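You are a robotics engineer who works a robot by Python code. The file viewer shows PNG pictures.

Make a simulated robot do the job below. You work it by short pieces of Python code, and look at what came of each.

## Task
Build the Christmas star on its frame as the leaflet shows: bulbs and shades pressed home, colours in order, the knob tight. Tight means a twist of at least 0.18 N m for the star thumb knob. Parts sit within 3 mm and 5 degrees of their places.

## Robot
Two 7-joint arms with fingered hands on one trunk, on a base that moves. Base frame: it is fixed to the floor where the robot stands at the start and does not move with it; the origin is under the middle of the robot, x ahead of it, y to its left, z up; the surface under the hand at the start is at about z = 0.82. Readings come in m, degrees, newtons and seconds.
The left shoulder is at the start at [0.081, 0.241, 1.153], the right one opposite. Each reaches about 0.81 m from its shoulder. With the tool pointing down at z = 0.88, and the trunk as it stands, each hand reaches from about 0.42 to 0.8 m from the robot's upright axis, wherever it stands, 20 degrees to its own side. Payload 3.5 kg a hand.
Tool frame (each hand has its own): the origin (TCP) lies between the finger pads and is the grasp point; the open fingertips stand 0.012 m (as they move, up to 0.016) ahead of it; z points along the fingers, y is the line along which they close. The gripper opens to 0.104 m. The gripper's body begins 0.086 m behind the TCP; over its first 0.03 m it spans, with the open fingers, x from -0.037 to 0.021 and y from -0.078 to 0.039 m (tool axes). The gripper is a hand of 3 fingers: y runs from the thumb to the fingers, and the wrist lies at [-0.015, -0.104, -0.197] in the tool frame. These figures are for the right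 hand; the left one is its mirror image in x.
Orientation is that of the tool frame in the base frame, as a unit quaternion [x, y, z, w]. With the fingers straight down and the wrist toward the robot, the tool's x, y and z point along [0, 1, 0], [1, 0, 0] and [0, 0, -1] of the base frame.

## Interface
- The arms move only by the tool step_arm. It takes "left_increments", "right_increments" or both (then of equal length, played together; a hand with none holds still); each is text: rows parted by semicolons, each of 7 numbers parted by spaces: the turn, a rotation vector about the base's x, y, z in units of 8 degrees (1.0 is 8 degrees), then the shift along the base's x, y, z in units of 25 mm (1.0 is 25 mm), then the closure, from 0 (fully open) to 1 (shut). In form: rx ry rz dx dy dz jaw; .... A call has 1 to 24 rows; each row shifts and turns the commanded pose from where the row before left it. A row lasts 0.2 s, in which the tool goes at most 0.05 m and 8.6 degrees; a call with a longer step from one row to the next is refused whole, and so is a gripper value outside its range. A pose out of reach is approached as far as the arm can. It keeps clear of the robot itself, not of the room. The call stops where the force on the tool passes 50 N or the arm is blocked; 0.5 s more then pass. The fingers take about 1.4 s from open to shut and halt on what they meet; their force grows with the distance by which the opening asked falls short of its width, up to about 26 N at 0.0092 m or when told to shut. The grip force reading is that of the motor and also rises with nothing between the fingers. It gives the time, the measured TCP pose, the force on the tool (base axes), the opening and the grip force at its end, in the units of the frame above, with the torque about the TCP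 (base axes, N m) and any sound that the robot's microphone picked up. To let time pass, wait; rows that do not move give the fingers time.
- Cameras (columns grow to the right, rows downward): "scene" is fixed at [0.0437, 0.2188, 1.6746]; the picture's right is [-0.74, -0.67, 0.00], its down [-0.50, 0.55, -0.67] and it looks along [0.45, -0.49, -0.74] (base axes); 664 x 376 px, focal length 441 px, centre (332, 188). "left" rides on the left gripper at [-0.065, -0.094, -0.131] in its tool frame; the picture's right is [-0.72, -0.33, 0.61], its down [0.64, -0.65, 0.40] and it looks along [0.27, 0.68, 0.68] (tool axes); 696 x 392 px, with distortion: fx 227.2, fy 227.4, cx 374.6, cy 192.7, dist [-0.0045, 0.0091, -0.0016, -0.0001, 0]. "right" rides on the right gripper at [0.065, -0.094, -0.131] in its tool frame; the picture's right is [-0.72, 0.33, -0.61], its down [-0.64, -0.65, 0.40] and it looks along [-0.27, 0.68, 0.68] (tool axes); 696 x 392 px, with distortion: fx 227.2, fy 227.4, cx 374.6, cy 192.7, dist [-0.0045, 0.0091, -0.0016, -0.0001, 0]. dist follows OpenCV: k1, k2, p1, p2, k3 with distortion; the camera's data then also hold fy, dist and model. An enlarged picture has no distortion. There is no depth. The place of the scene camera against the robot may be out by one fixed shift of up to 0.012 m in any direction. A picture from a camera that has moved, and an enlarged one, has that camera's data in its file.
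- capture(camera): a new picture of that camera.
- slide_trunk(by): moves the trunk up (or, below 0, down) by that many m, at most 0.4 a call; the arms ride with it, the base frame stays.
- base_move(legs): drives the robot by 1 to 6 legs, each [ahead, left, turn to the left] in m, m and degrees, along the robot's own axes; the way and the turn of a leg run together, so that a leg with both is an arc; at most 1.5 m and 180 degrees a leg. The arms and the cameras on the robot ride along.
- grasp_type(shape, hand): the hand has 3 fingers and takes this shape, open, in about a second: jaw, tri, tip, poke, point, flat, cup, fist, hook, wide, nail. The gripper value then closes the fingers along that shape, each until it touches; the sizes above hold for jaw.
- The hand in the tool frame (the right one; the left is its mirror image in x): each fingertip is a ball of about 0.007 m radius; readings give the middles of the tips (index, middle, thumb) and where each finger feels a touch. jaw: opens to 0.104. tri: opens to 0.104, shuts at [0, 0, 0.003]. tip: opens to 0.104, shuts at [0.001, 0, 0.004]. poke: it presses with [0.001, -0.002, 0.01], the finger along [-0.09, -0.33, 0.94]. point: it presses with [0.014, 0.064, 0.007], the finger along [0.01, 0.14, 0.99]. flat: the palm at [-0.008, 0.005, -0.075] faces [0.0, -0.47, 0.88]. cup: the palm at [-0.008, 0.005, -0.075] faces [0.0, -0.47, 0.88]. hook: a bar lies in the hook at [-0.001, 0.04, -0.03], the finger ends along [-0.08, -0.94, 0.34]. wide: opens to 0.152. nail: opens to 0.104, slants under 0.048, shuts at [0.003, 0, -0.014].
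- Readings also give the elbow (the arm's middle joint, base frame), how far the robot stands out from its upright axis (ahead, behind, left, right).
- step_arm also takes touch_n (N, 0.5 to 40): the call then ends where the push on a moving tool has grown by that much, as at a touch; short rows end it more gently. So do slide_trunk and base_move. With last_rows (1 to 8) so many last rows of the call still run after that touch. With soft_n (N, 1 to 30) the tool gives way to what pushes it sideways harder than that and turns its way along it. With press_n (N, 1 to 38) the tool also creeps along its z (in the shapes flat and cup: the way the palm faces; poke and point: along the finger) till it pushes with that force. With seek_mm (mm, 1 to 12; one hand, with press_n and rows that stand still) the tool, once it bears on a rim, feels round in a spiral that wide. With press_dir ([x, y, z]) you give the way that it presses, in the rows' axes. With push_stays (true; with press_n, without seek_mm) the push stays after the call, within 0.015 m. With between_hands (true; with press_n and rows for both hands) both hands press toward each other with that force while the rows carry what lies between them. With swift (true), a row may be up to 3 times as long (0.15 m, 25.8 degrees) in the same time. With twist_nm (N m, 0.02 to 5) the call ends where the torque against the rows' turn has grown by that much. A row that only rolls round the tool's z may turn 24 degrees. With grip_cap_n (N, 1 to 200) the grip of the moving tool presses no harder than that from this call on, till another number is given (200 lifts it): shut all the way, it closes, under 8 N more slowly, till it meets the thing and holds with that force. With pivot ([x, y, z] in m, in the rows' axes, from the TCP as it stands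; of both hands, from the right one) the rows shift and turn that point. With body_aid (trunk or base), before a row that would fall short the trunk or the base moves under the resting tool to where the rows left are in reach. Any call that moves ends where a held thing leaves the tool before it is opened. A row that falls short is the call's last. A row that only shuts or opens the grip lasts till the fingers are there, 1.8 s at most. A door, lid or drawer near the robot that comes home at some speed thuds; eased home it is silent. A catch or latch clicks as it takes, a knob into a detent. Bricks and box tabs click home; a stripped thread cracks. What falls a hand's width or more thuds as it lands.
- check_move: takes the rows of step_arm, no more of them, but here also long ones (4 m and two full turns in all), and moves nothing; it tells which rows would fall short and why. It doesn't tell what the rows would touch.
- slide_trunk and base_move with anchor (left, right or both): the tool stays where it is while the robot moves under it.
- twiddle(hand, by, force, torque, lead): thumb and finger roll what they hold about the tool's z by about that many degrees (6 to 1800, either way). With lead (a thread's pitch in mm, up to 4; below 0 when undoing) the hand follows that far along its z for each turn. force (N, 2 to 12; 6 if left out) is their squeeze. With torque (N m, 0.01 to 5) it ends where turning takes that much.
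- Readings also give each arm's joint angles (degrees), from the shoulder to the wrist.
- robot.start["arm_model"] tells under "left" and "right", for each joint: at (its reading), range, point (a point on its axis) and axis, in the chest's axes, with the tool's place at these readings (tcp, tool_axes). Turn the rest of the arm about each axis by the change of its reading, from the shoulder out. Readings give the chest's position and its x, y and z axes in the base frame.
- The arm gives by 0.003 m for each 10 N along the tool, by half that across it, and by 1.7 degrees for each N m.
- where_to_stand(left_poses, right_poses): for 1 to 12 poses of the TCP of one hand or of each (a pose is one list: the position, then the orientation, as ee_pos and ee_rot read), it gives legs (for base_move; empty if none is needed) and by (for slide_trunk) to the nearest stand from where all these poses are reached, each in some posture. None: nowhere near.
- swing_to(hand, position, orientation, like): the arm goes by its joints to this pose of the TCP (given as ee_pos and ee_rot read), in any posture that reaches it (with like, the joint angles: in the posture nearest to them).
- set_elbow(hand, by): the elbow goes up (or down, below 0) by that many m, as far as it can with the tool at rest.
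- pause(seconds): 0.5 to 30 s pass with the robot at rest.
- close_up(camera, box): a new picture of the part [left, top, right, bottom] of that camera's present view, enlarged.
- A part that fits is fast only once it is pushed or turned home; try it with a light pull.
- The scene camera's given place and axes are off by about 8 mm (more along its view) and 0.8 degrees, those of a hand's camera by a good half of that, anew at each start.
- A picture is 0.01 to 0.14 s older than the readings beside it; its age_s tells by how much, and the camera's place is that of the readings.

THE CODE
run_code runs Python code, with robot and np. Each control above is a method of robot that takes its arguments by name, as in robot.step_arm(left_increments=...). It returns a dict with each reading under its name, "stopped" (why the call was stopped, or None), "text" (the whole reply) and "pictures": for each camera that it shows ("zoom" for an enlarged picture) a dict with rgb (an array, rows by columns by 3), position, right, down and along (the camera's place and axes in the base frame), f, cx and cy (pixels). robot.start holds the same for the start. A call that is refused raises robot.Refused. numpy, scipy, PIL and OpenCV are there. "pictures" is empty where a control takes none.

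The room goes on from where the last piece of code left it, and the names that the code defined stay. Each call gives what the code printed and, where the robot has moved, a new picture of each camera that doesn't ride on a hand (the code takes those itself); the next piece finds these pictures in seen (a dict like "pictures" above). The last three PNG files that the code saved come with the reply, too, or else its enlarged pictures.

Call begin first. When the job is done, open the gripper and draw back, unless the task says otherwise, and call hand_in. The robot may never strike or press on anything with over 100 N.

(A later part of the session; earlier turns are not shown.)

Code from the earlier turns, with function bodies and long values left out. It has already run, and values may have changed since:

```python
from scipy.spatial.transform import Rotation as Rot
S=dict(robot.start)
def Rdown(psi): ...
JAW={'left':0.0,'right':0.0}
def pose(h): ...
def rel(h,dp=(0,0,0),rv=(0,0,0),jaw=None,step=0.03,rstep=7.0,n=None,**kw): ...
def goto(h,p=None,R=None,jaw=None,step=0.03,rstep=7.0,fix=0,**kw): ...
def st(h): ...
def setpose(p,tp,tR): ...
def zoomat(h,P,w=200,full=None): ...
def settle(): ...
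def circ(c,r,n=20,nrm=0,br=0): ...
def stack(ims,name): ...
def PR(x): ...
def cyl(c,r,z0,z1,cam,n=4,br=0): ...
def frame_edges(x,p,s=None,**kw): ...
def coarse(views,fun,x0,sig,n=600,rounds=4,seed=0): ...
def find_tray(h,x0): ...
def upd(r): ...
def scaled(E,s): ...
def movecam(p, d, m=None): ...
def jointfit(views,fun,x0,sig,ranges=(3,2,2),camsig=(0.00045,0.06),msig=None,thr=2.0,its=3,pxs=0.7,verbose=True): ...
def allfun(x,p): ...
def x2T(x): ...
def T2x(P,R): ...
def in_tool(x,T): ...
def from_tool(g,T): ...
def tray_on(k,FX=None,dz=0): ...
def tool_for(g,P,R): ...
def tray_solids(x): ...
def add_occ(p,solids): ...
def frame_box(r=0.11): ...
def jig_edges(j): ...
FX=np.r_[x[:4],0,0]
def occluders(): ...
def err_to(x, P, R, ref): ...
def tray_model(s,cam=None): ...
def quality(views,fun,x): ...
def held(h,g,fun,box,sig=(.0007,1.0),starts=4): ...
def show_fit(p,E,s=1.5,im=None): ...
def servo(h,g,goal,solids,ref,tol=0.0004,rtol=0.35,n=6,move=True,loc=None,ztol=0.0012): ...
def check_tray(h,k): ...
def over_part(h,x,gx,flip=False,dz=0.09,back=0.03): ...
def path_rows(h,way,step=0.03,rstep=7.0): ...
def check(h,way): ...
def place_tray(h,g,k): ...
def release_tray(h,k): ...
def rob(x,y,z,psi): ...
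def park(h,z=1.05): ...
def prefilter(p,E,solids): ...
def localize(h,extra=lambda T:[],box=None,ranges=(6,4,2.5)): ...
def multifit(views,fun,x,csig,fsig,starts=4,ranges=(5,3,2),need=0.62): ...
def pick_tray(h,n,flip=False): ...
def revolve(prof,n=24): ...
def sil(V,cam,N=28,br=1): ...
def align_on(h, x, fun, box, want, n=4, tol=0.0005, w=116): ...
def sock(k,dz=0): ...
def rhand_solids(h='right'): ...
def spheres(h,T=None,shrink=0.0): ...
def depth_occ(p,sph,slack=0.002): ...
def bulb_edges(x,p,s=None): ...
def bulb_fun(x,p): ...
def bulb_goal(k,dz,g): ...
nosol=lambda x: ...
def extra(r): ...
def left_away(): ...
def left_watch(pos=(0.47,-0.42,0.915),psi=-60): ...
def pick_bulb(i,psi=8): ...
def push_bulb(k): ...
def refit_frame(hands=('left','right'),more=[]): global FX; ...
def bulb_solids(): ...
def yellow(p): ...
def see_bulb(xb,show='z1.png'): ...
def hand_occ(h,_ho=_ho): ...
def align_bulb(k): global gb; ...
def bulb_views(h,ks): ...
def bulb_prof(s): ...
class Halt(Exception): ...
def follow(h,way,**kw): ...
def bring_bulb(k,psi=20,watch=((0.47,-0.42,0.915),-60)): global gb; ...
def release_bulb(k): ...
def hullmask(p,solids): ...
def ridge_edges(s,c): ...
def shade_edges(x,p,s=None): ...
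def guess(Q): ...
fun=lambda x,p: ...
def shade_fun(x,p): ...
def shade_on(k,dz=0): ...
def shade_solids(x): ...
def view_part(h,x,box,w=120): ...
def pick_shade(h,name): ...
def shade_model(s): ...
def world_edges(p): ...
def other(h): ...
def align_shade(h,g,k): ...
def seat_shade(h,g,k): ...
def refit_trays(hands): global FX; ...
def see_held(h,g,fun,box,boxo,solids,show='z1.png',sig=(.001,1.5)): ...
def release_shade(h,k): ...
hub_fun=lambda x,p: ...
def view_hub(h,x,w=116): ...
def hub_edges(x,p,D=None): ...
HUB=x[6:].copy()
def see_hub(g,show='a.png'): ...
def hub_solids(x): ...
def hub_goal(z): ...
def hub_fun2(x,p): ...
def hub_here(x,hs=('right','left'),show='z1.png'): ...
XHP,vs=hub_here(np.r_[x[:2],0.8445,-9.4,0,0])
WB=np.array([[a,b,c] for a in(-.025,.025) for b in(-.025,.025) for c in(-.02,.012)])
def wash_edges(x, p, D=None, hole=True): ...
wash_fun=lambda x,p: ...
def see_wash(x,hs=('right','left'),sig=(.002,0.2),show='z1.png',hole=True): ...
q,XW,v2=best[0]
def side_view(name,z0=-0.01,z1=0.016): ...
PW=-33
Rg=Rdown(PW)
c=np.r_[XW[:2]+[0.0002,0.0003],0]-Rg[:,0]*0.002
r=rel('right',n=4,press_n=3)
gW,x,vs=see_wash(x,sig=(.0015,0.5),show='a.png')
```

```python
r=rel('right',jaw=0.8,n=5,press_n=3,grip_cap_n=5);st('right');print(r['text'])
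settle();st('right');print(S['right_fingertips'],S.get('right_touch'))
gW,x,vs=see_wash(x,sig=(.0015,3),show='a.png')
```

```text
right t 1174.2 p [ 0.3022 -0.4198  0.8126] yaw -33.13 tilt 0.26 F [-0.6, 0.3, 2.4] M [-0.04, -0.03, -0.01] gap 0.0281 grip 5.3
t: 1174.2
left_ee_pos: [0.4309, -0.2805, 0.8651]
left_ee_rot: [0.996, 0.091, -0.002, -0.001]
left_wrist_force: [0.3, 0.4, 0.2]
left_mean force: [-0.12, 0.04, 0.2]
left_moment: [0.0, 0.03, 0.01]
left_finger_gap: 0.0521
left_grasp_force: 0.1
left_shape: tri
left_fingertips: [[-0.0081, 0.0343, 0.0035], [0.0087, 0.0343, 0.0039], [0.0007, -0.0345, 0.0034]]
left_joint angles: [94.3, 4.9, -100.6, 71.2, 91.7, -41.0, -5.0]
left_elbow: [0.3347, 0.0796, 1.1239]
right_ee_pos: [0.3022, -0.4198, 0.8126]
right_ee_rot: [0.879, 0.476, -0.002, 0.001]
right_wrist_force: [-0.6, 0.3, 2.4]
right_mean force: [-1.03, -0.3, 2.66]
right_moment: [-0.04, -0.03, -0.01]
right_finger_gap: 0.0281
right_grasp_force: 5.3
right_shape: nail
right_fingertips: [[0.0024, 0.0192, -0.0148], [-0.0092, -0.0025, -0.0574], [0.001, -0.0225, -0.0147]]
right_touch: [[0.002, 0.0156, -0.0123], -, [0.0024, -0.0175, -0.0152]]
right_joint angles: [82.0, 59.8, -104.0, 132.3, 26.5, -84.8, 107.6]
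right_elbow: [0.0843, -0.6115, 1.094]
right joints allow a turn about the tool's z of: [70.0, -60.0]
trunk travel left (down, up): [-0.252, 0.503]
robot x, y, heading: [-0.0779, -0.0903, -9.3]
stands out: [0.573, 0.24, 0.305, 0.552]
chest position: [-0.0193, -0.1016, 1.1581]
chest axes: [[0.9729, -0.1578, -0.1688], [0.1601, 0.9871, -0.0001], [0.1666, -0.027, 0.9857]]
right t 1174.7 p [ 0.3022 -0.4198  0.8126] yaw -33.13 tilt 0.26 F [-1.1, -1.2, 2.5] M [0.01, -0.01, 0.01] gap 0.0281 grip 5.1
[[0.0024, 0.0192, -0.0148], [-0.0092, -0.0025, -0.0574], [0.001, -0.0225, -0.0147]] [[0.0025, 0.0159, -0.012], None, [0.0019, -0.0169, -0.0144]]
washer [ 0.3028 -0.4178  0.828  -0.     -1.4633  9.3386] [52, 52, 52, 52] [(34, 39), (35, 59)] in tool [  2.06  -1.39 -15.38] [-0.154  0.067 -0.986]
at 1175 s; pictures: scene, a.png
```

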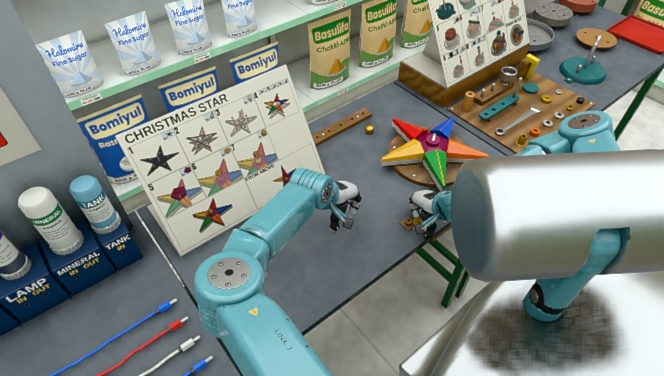

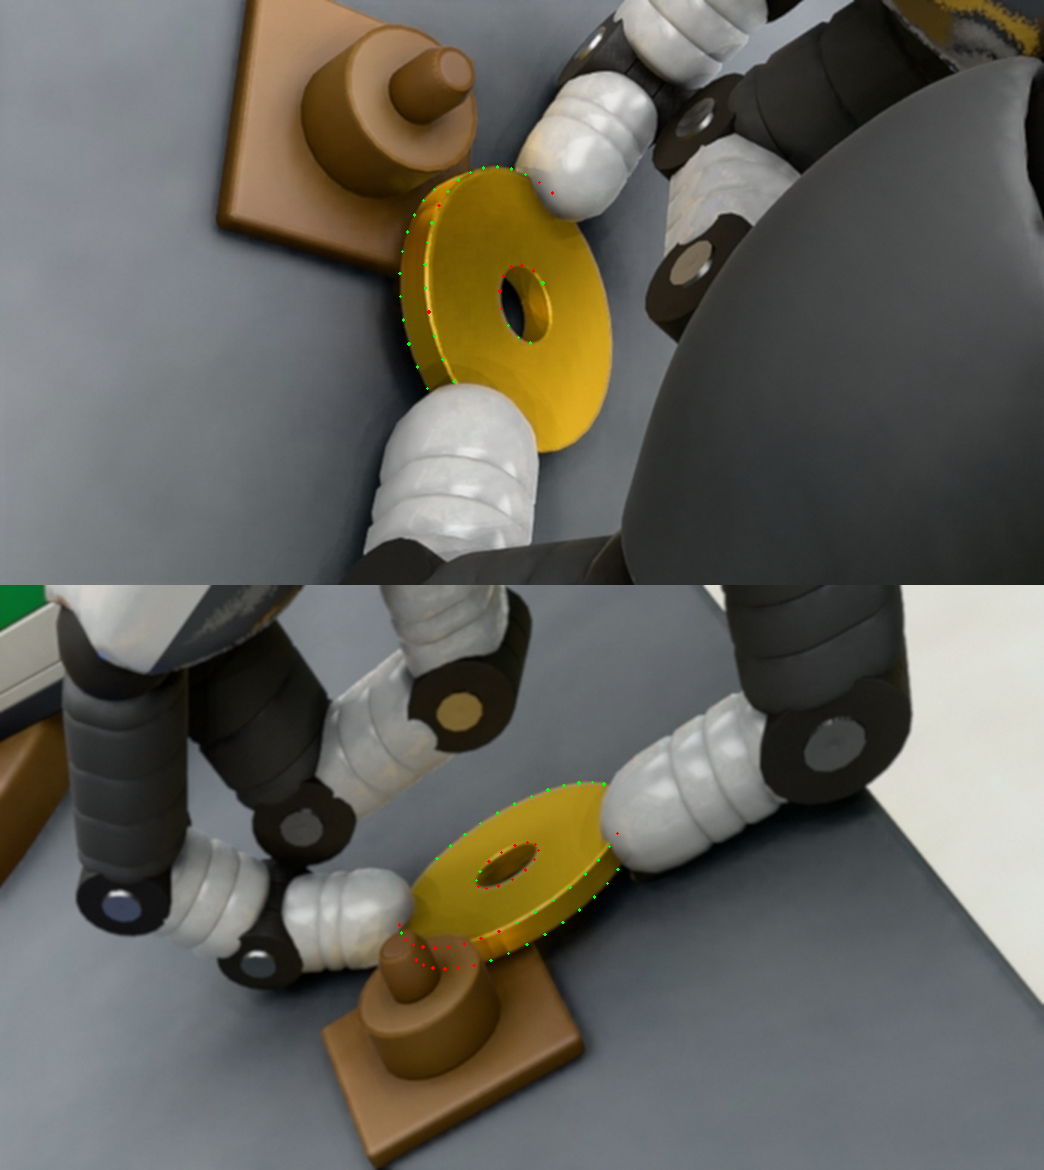

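```python
r=rel('right',[0,0,0.007],step=0.0035);st('right');print(extra(r),S['right_fingertips'],S.get('right_touch'))
if r['stopped']: rel('right',jaw=0.57,n=1)
else:
    gW,x,vs=see_wash(from_tool(gW,pose('right')),sig=(.0015,4),show='a.png')
    upd(robot.pause(seconds=3));st('right');print(S['right_fingertips'],S.get('right_touch'))
    gW,x,vs=see_wash(from_tool(gW,pose('right')),sig=(.0015,4),show='b.png')
```

```text
right t 1175.5 p [ 0.3027 -0.4222  0.8184] yaw -33.13 tilt 0.26 F [0.8, 0.5, -0.2] M [-0.01, 0.03, 0.02] gap 0.0276 grip 5.6
["right joints allow a turn about the tool's z of: [70.0, -60.0]"] [[0.003, 0.0205, -0.0137], [-0.0092, -0.0025, -0.0574], [0.0017, -0.0216, -0.0152]] [[-0.0009, 0.0162, -0.0084], None, [0.0025, -0.016, -0.0141]]
washer [ 0.3035 -0.419   0.8315 -0.0509  6.098   7.8364] [54, 52, 52, 17] [(38, 41), (36, 58)] in tool [  2.48  -0.76 -13.29] [-0.06   0.162 -0.985]
right t 1178.5 p [ 0.3028 -0.4222  0.8183] yaw -33.03 tilt 0.26 F [-0.1, -0.3, -0.5] M [0.03, 0.01, 0.0] gap 0.0276 grip 4.5
[[0.003, 0.0205, -0.0137], [-0.0092, -0.0025, -0.0574], [0.0017, -0.0216, -0.0152]] [[-0.0006, 0.0161, -0.009], None, [0.0022, -0.0164, -0.0138]]
washer [ 0.3036 -0.4193  0.8311  0.033   6.1109  7.8203] [55, 55, 54, 54] [(37, 41), (35, 58)] in tool [  2.39  -0.62 -13.11] [-0.059  0.16  -0.985]
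at 1179 s; pictures: scene, a.png, b.png
```

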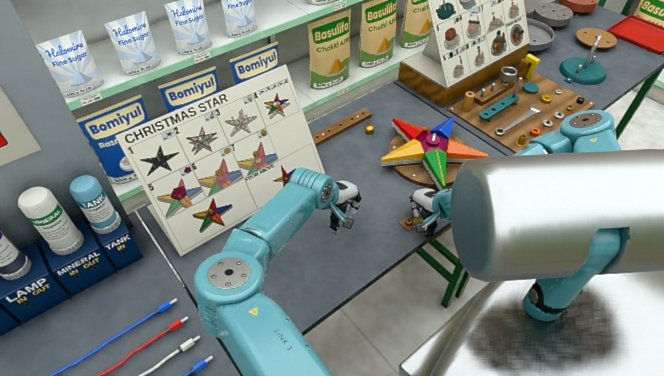

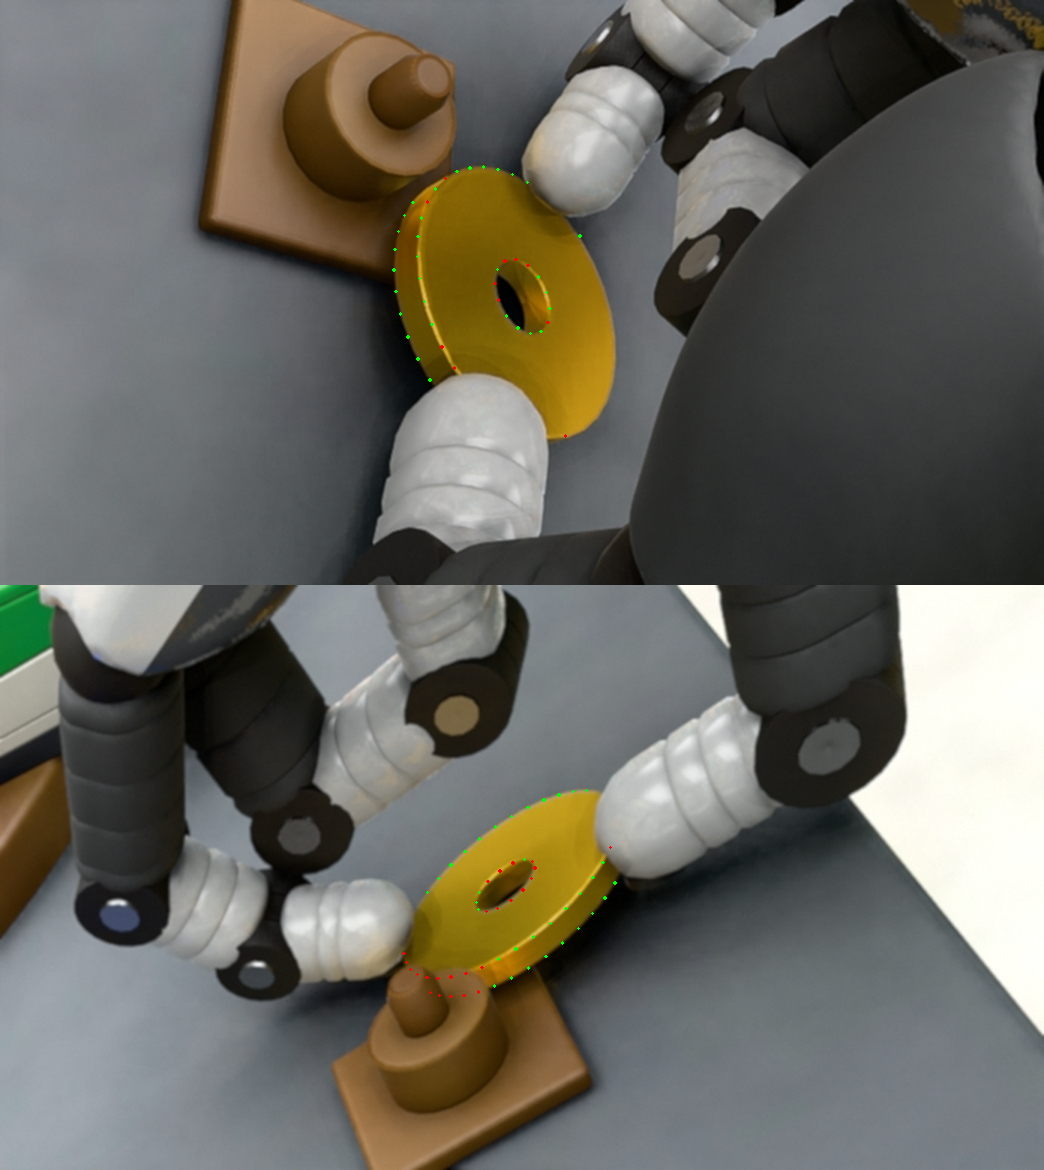

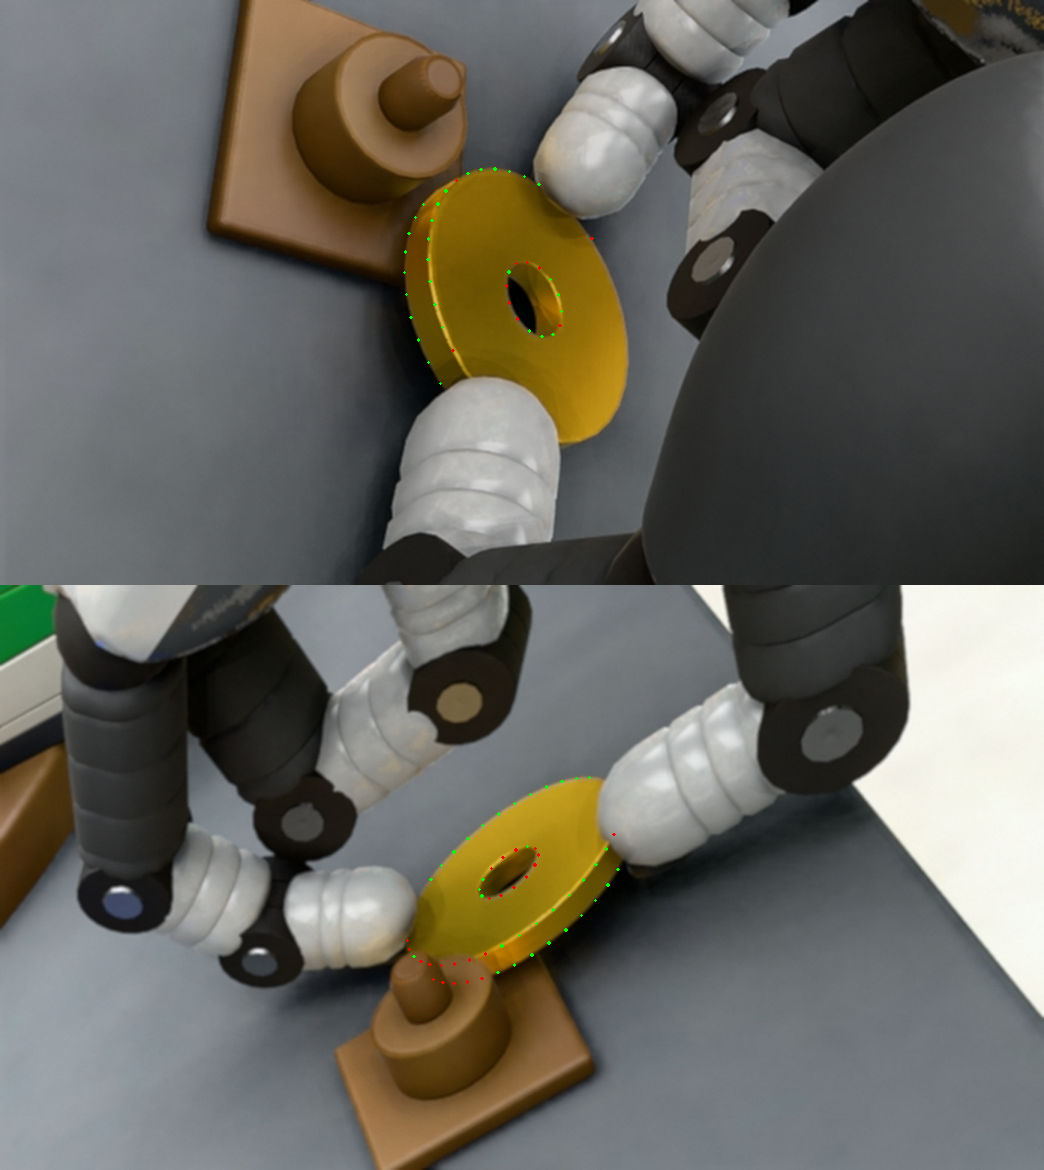

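```python
def carry(dp,**kw):
    r=rel('right',dp,**kw);st('right')
    if r['stopped']:
        rel('right',jaw=0.57,n=1);raise Halt(r['stopped'])
    return r
carry([0.004,-0.028,0.002],step=0.007)
carry([0.055,-0.003,0.0],step=0.012)
settle();print(S['right_fingertips'],S.get('right_touch'))
gW,x,vs=see_wash(from_tool(gW,pose('right')),sig=(.0015,4),show='a.png')
upd(robot.pause(seconds=10));st('right');print(S['right_fingertips'],S.get('right_touch'))
gW,x,vs=see_wash(from_tool(gW,pose('right')),sig=(.0015,4),show='b.png')
```

```text
right t 1179.8 p [ 0.3058 -0.4477  0.8219] yaw -33.03 tilt 0.11 F [-0.2, 0.6, -0.6] M [0.03, 0.04, 0.04] gap 0.0278 grip 5.3
right t 1181.2 p [ 0.3631 -0.4516  0.8201] yaw -32.61 tilt 0.26 F [-0.2, 0.8, 0.0] M [0.0, 0.03, 0.04] gap 0.0278 grip 5.2
[[0.0034, 0.0211, -0.0135], [-0.0092, -0.0025, -0.0574], [0.0019, -0.0221, -0.0164]] [[-0.0007, 0.016, -0.0085], None, [0.0013, -0.0166, -0.0132]]
washer [ 0.3641 -0.4504  0.8321  0.4832  6.4086  8.3483] [60, 60, 60, 59] [(30, 40), (43, 55)] in tool [  2.    -0.03 -12.2 ] [-0.058  0.171 -0.984]
right t 1191.7 p [ 0.3628 -0.4518  0.8201] yaw -32.61 tilt 0.11 F [0.3, 0.3, 0.5] M [0.01, 0.0, -0.03] gap 0.0264 grip 4.8
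[[0.0023, 0.0194, -0.0128], [-0.0092, -0.0025, -0.0574], [0.0012, -0.0218, -0.0149]] [[-0.0018, 0.0153, -0.0067], None, [0.0014, -0.0172, -0.0134]]
washer [ 0.3635 -0.4502  0.8318  0.4383  7.0099  7.5078] [57, 57, 56, 55] [(30, 40), (44, 53)] in tool [  1.72  -0.53 -11.77] [-0.042  0.171 -0.984]
at 1192 s; pictures: scene, a.png, b.png
```

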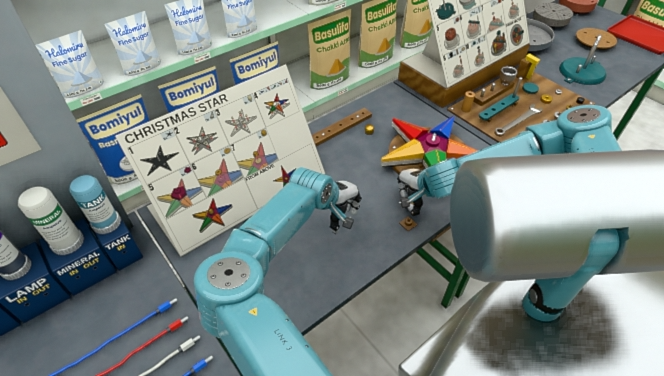

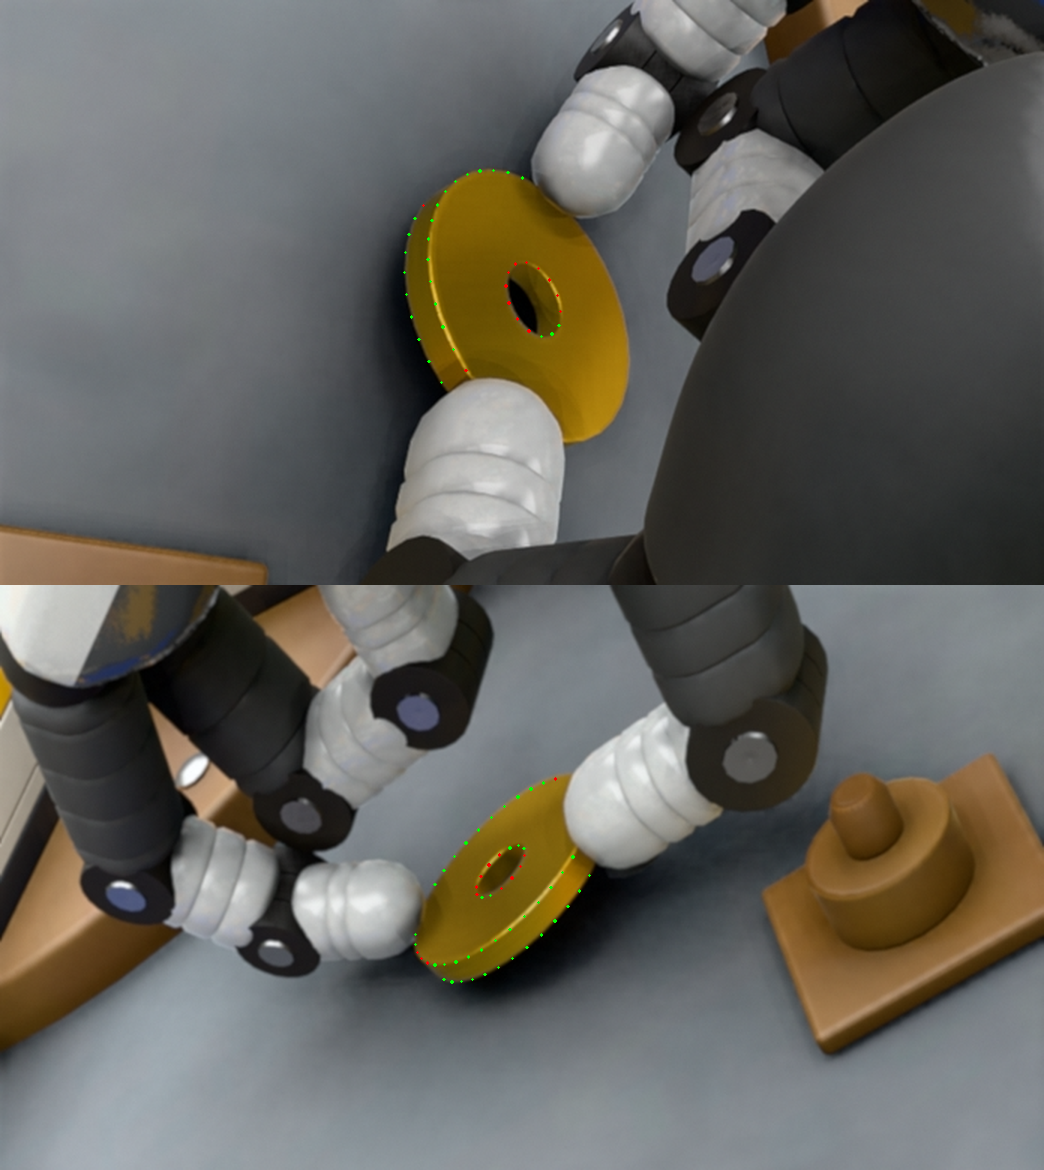

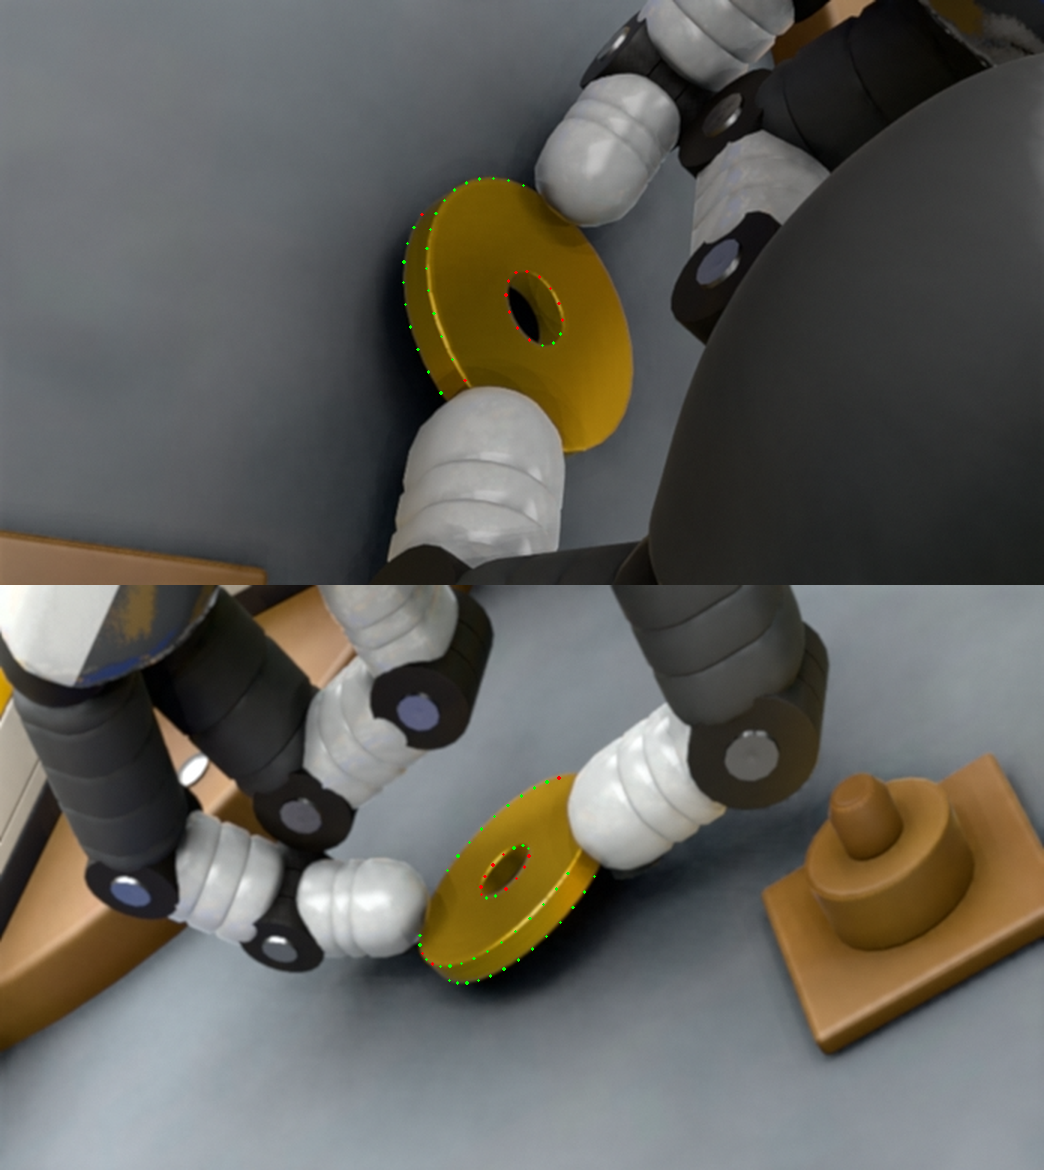

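```python
def level_R(g,psi=PW,frac=1.0):
    R0=Rdown(psi);n=R0@g[1][:,2];ax=np.cross(n,[0,0,1]);return Rot.from_rotvec(ax/np.linalg.norm(ax)*np.arcsin(np.linalg.norm(ax))*frac).as_matrix()@R0
Rw=level_R(gW);pw=np.r_[FX[:2],0.925]-Rw@gW[0]
check('right',[(np.array([0.365,-0.46,0.915]),Rdown(PW)),(pw,Rw),(pw-[0,0,0.033],Rw)])
wl=[(np.array([0.44,-0.33,0.92]),Rdown(-78)),(np.array([0.46,-0.40,0.91]),Rdown(-78))];check('left',wl)
carry([0.002,-0.008,0.097],step=0.02)
r=goto('right',pw+[0,0,0.003],Rw,step=0.02);st('right');assert not r['stopped']
follow('left',wl)
settle();print(S['right_fingertips'],S.get('right_touch'))
gW,x,vs=see_wash(from_tool(gW,pose('right')),sig=(.0015,4),show='a.png')
```

```text
check: every row is in reach
right fingertips at the last pose, as now bent (base frame): [[0.432, -0.646, 0.897], [0.402, -0.637, 0.937], [0.396, -0.624, 0.892]]
check: left hand would fall short: row 2 (row 2: joint 2 at its end (1 is at the shoulder); short by 0.021 m and 0.0 degrees; the last pose is in reach with the trunk moved by -0.1 m; with body_aid the robot looks for a place from which the rows are in reach)
left fingertips at the last pose, as now bent (base frame): [[0.458, -0.436, 0.905], [0.475, -0.432, 0.905], [0.453, -0.366, 0.906]]
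right t 1193.1 p [ 0.3654 -0.4588  0.9166] yaw -32.61 tilt 0.11 F [0.7, -0.5, -0.2] M [0.0, 0.01, 0.01] gap 0.0264 grip 4.1
right t 1195.6 p [ 0.4169 -0.6412  0.918 ] yaw -32.77 tilt 10.38 F [-0.4, -0.2, -0.1] M [0.0, 0.02, -0.01] gap 0.0264 grip 4.8
Traceback (most recent call last):
  File "code133", line 8, in <module>
    follow('left',wl)
    ~~~~~~^^^^^^^^^^^
  File "code73", line 14, in follow
    if e>0.009 or er>2.5: raise Halt('SHORT %.4f %.1f %s'%(e,er,rl))
                          ^^^^^^^^^^^^^^^^^^^^^^^^^^^^^^^^^^^^^^^^^^
Halt: SHORT 0.0204 0.3 ['left hand out of reach, approached as far as the arm can: row 3 (row 3: joint 2 at its end (1 is at the shoulder); short by 0.022 m and 0.0 degrees)']
at 1199 s; pictures: scene
```

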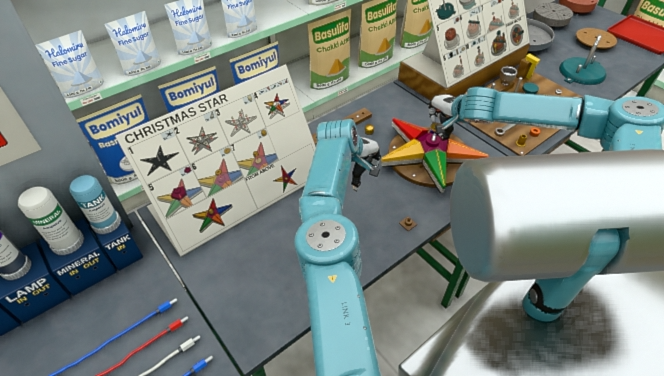

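```python
settle();st('left');st('right');print(S['right_fingertips'],S.get('right_touch'))
def wash_solids(x):
    P,R=PR(x);return [P+revolve([(-.006,.019),(0.002,.019)],12)@R.T]
def rod_edges(p,c,zt=0.9057,zb=0.8885,r=0.0039):
    return np.vstack([cyl(c,r,zb,zt-0.001,p['position'],8)])
def see_wash2(g,show='z1.png',sig=(.001,2)):
    settle();x=from_tool(g,pose('right'))
    Ts={h:localize(h,lambda T:hub_solids(XHP)+wash_solids(x)+(rhand_solids('right') if h=='left' else []))[0] for h in('right','left')}
    x=from_tool(g,Ts['right']);sp=[spheres('right',Ts['right'],0.001)]
    vs=[depth_occ(setpose(zoomat(h,x[:3]+WB-[0,0,0.008],w=116),*Ts[h]),sp) for h in Ts]
    best=[]
    for s in range(4):
        x0=x if s==0 else coarse(vs,wash_fun,x,[sig[0]]*3+[1e-6,sig[1],sig[1]],n=200,seed=s)
        xx,sd,v2,info=jointfit(vs,wash_fun,x0,[sig[0]]*3+[0,sig[1],sig[1]],ranges=(7,5,3,2),camsig=(0.0002,0.02),verbose=False);best.append((quality(v2,wash_fun,xx),xx,v2,info['inl']))
    best.sort(key=lambda a:-a[0]);q,xx,v2,inl=best[0];g2=in_tool(xx,Ts['right'])
    print('washer',xx.round(4),[round(b[0]) for b in best],[(int(a),int(b)) for a,b in inl],'in tool',(g2[0]*1000).round(2),g2[1][:,2].round(3))
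    stack([show_fit(p,np.vstack([wash_fun(xx,p),frame_edges(FX,p,arms=[],sock=[])[16:],circ([XHP[0],XHP[1],XHP[2]+HUB[6]],HUB[5],30)])) for p in v2],show);return g2,xx
gW,x=see_wash2(gW)
```

```text
left t 1199.1 p [ 0.4534 -0.3812  0.9129] yaw -77.94 tilt 0.16 F [0.8, -0.5, 0.9] M [0.0, -0.01, 0.01] gap 0.0521 grip 0.0
right t 1199.1 p [ 0.4148 -0.6401  0.9174] yaw -32.77 tilt 10.52 F [0.0, 0.6, 0.8] M [0.0, -0.02, -0.01] gap 0.0264 grip 5.5
[[0.0023, 0.0194, -0.0128], [-0.0092, -0.0025, -0.0574], [0.0012, -0.0218, -0.0149]] [[-0.0016, 0.0149, -0.0071], None, [0.0003, -0.0167, -0.0143]]
loc 131/156 [ 0.4 -0.8  0.8] loc 146/202 [0.6 0.6 0.1] washer [ 0.4144 -0.6379  0.9301 -0.5484  0.3002 -0.8124] [51, 51, 51, 51] [(37, 43), (36, 55)] in tool [  1.89  -0.71 -11.87] [-0.03   0.174 -0.984]
at 1200 s; pictures: scene, z1.png
```

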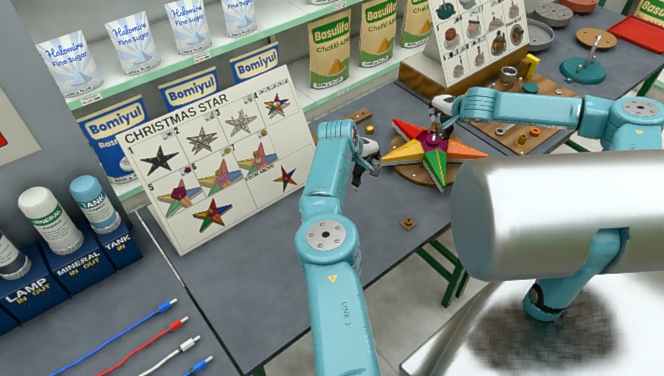

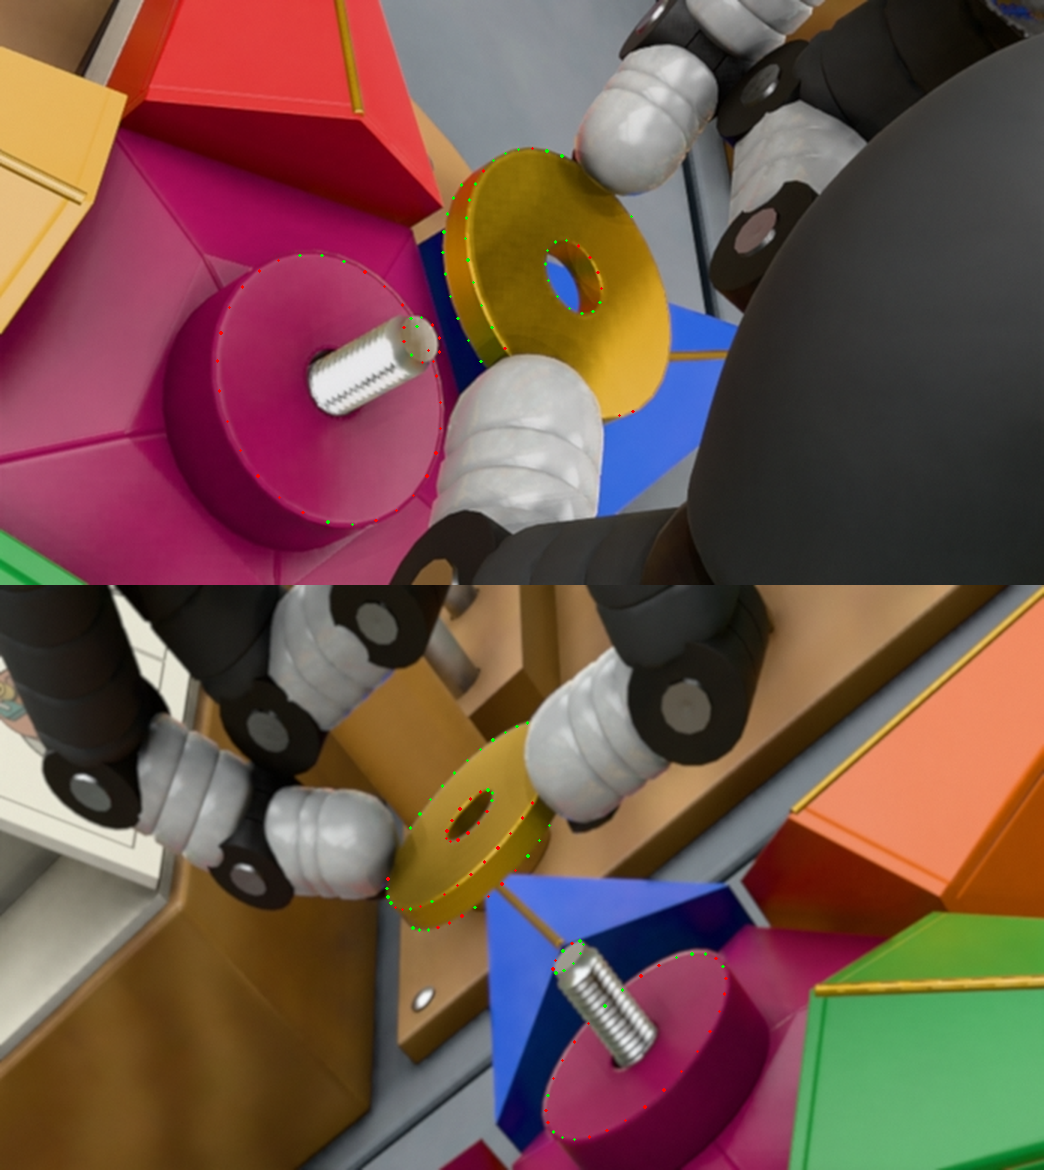

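```python
def to_rod(z,tol=0.0005,n=5):
    global gW,x
    for i in range(n):
        e=np.r_[FX[:2],z]-x[:3];print('err',(e*1000).round(2))
        if np.linalg.norm(e[:2])<tol and abs(e[2])<0.001: break
        carry(e*(1 if np.linalg.norm(e)>0.002 else 0.8),step=0.005);gW,x=see_wash2(gW)
to_rod(0.9130)
print(S['right_fingertips'],S.get('right_touch'))
```

```text
err [  0.76   3.18 -17.07]
right t 1200.7 p [ 0.4163 -0.6371  0.8996] yaw -32.77 tilt 10.52 F [0.7, 0.5, 0.1] M [-0.02, -0.01, 0.02] gap 0.0264 grip 4.9
loc 122/143 [-0.4  1.  -0.1] loc 103/161 [ 0.7  0.3 -0.1] washer [ 0.4149 -0.6321  0.9109 -0.5466  0.1169 -0.3664] [50, 49, 49, 47] [(34, 43), (42, 54)] in tool [  1.93  -0.79 -11.77] [-0.039  0.175 -0.984]
err [ 0.29 -2.61  2.06]
right t 1201.7 p [ 0.4172 -0.6379  0.9015] yaw -32.78 tilt 10.44 F [0.2, 0.0, -0.3] M [0.0, 0.02, 0.01] gap 0.0264 grip 5.1
loc 125/145 [-0.5  0.   1. ] loc 105/164 [ 0.7  0.4 -0.1] washer [ 0.4156 -0.6344  0.9141 -0.5773  0.3469 -0.9209] [50, 50, 50, 50] [(37, 43), (36, 54)] in tool [  1.87  -0.71 -11.88] [-0.029  0.174 -0.984]
err [-0.4  -0.33 -1.07]
right t 1202.7 p [ 0.4151 -0.6382  0.9012] yaw -32.87 tilt 10.53 F [-0.5, 0.7, -0.4] M [-0.04, 0.0, -0.02] gap 0.0264 grip 5.0
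loc 123/143 [0.2 0.6 0.2] loc 104/164 [ 0.7  0.4 -0.1] washer [ 0.4141 -0.6341  0.9129 -0.5672  0.4045 -0.7654] [45, 45, 45, 45] [(34, 43), (38, 54)] in tool [  1.88  -0.76 -11.85] [-0.031  0.176 -0.984]
err [ 1.1  -0.57  0.06]
right t 1203.6 p [ 0.4167 -0.6391  0.9025] yaw -32.93 tilt 10.41 F [-0.2, -0.1, -0.8] M [0.02, 0.0, 0.02] gap 0.0264 grip 5.3
loc 122/144 [-0.7  0.1  0.4] loc 110/166 [ 0.6  0.4 -0. ] washer [ 0.4149 -0.6349  0.914  -0.5679  0.3216 -0.7418] [47, 47, 47, 47] [(33, 43), (37, 54)] in tool [  1.91  -0.8  -11.91] [-0.032  0.175 -0.984]
err [ 0.32  0.18 -1.03]
right t 1204.6 p [ 0.4175 -0.6397  0.9023] yaw -32.93 tilt 10.52 F [-0.8, 0.2, 0.6] M [-0.04, 0.03, -0.01] gap 0.0264 grip 4.6
loc 124/144 [-0.5  0.2 -0.6] loc 110/166 [ 0.7  0.4 -0.1] washer [ 0.4156 -0.6356  0.9129 -0.5908  0.4003 -0.8494] [47, 47, 47, 47] [(33, 43), (36, 54)] in tool [  1.88  -0.68 -11.78] [-0.03   0.175 -0.984]
[[0.0023, 0.0194, -0.0128], [-0.0092, -0.0025, -0.0574], [0.0012, -0.0218, -0.0149]] [[-0.0021, 0.0146, -0.0066], None, [0.0012, -0.017, -0.014]]
at 1205 s; pictures: scene, z1.png
```

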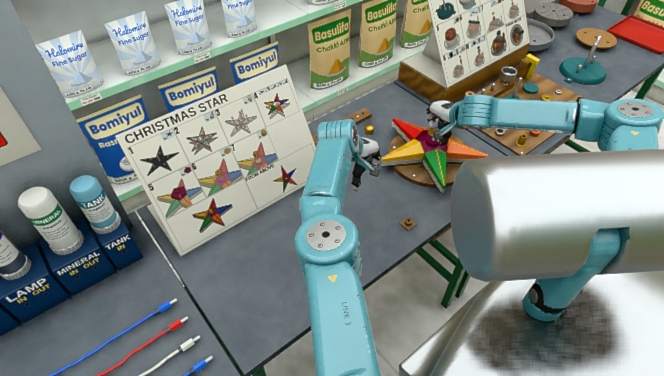

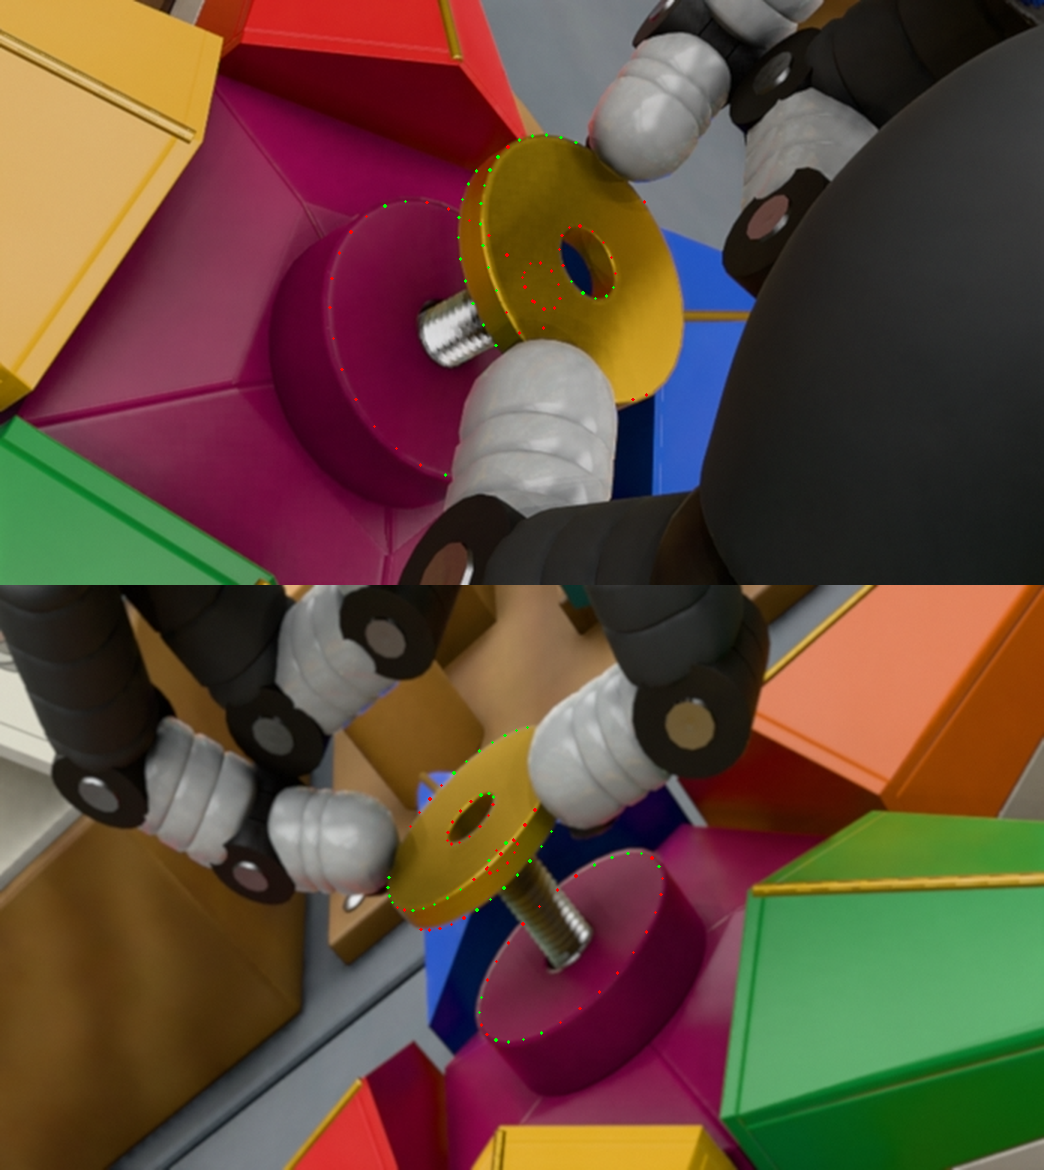

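```python
for i in range(5):
    e=np.r_[FX[:2]-x[:2],0];print('err',(e*1000).round(2))
    if np.linalg.norm(e[:2])<0.0006: break
    carry(e*0.8);gW,x=see_wash2(gW)
dz=0.9035-x[2]
r=rel('right',[0,0,dz],step=0.0015,touch_n=1.5);st('right');print(extra(r),S.get('right_touch'))
gW,x=see_wash2(gW)
```

```text
err [-0.39  0.94  0.  ]
right t 1205.5 p [ 0.4167 -0.6396  0.9004] yaw -32.93 tilt 10.52 F [-0.6, -0.4, -1.4] M [0.0, 0.0, 0.0] gap 0.0264 grip 5.1
loc 124/144 [0.4 1.  0.5] loc 105/165 [ 0.7  0.4 -0. ] washer [ 0.4163 -0.635   0.9127 -0.5693  0.3124 -0.9102] [49, 49, 49, 49] [(34, 43), (37, 54)] in tool [  1.85  -0.68 -11.85] [-0.029  0.174 -0.984]
err [-1.1   0.33  0.  ]
right t 1206.6 p [ 0.4158 -0.6375  0.9011] yaw -32.93 tilt 10.52 F [0.1, 0.2, 0.7] M [-0.01, 0.01, 0.0] gap 0.0264 grip 5.3
loc 122/143 [-0.  -0.3  0.3] loc 105/164 [ 0.7  0.5 -0. ] washer [ 0.4144 -0.6343  0.913  -0.5681  0.4775 -0.8071] [48, 48, 47, 47] [(35, 43), (38, 54)] in tool [  1.93  -0.75 -11.94] [-0.029  0.177 -0.984]
err [ 0.78 -0.43  0.  ]
right t 1207.6 p [ 0.4168 -0.6386  0.9018] yaw -32.93 tilt 10.52 F [-0.1, -0.2, -0.5] M [0.04, -0.01, -0.01] gap 0.0264 grip 4.9
loc 121/143 [ 0.1 -0.   0.1] loc 109/166 [ 0.6  0.4 -0.1] washer [ 0.4159 -0.6346  0.9128 -0.5337  0.4646 -0.6663] [43, 43, 43, 43] [(32, 43), (37, 54)] in tool [  1.85  -0.77 -11.81] [-0.03   0.178 -0.984]
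err [-0.67 -0.11  0.  ]
right t 1208.5 p [ 0.4163 -0.6386  0.9007] yaw -32.78 tilt 10.44 F [0.0, -0.6, 0.3] M [0.0, 0.0, -0.02] gap 0.0264 grip 5.1
loc 122/145 [-0.1 -0.2  0.5] loc 110/165 [ 0.7  0.5 -0. ] washer [ 0.4151 -0.6352  0.9128 -0.508   0.3849 -0.8432] [46, 46, 46, 46] [(33, 43), (33, 54)] in tool [  1.87  -0.68 -11.82] [-0.028  0.175 -0.984]
err [0.09 0.52 0.  ]
STOP stopped in row 5 (right hand): the force on the tool changed by as much as was asked; the commanded pose now lies on the row's line, as far along as the tool got
right t 1210.5 p [ 0.4166 -0.638   0.8968] yaw -32.78 tilt 10.44 F [-0.7, 0.5, -0.7] M [0.04, 0.0, -0.03] gap 0.0264 grip 4.5
["right joints allow a turn about the tool's z of: [130.0, -40.0]", "stopped in row 5 (right hand): the force on the tool changed by as much as was asked; the commanded pose now lies on the row's line, as far along as the tool got"] [[-0.0024, 0.0145, -0.0069], None, [0.0009, -0.0166, -0.0141]]
loc 120/142 [-0.2  0.1 -0.2] loc 107/162 [ 0.6  0.3 -0.2] washer [ 0.4155 -0.6346  0.9081 -0.5376  0.2818 -0.5743] [51, 51, 50, 50] [(32, 43), (40, 54)] in tool [  1.88  -0.7  -11.61] [-0.033  0.176 -0.984]
at 1211 s; pictures: scene, z1.png
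```

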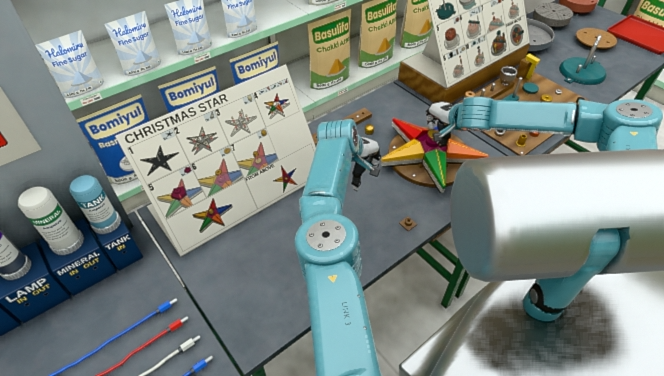

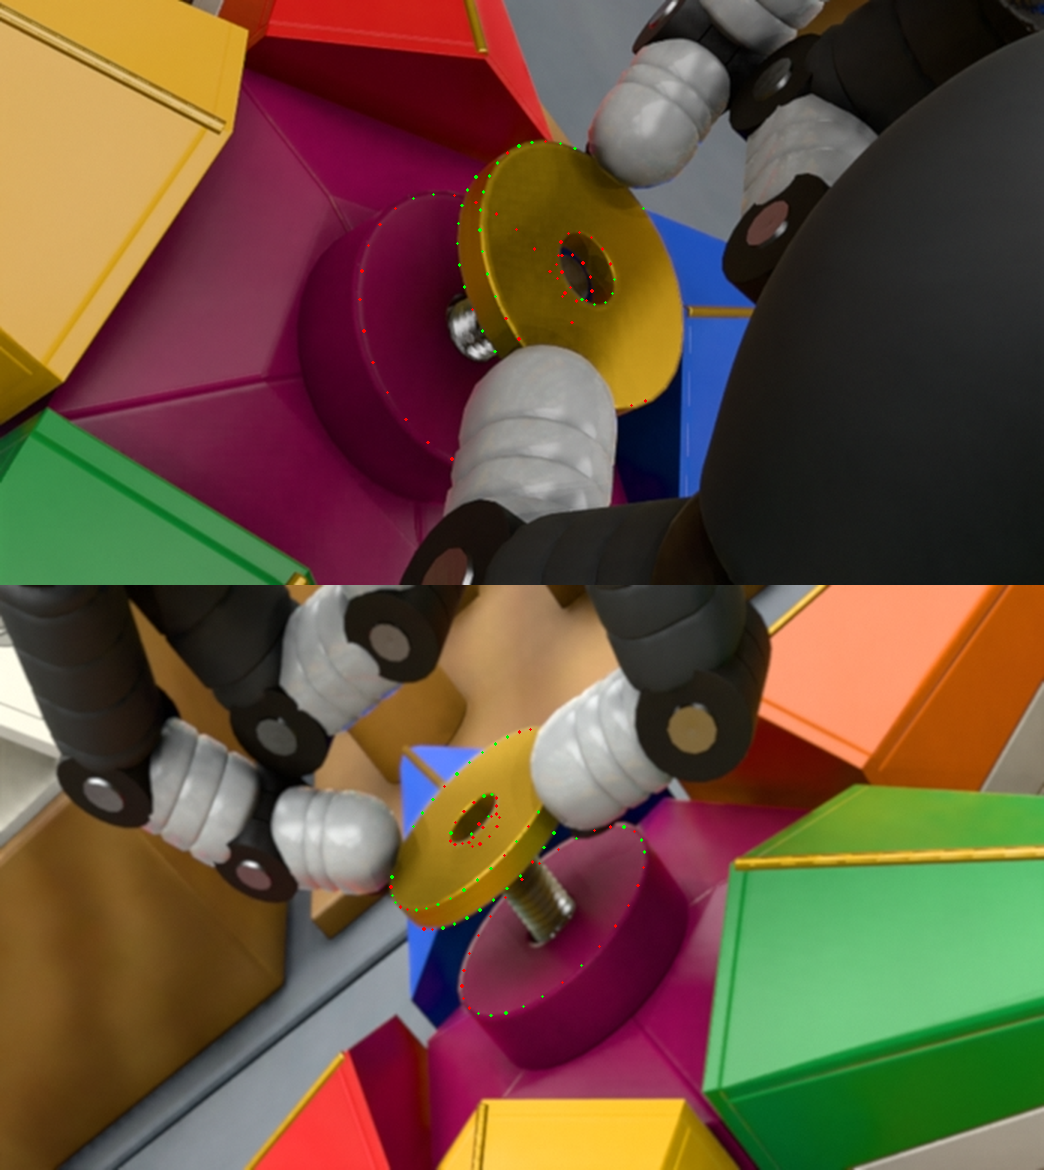

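```python
r=rel('right',[0,0,-0.008],step=0.0015,touch_n=3);st('right');print(extra(r),S.get('right_touch'))
gW,x=see_wash2(gW)
```

```text
right t 1212.7 p [ 0.4169 -0.6383  0.8884] yaw -32.79 tilt 10.33 F [0.4, 0.6, 0.1] M [-0.04, -0.01, 0.0] gap 0.0264 grip 4.5
["right joints allow a turn about the tool's z of: [130.0, -30.0]"] [[-0.0011, 0.0155, -0.0068], None, [0.0008, -0.0166, -0.0134]]
loc 116/136 [-0.6 -0.1  0.9] loc 119/176 [ 0.4  0.2 -0.1] washer [ 0.4154 -0.6343  0.9008 -0.5173  0.4714 -0.8206] [54, 54, 54, 54] [(32, 43), (45, 55)] in tool [  2.04  -0.88 -11.88] [-0.028  0.177 -0.984]
at 1213 s; pictures: scene, z1.png
```

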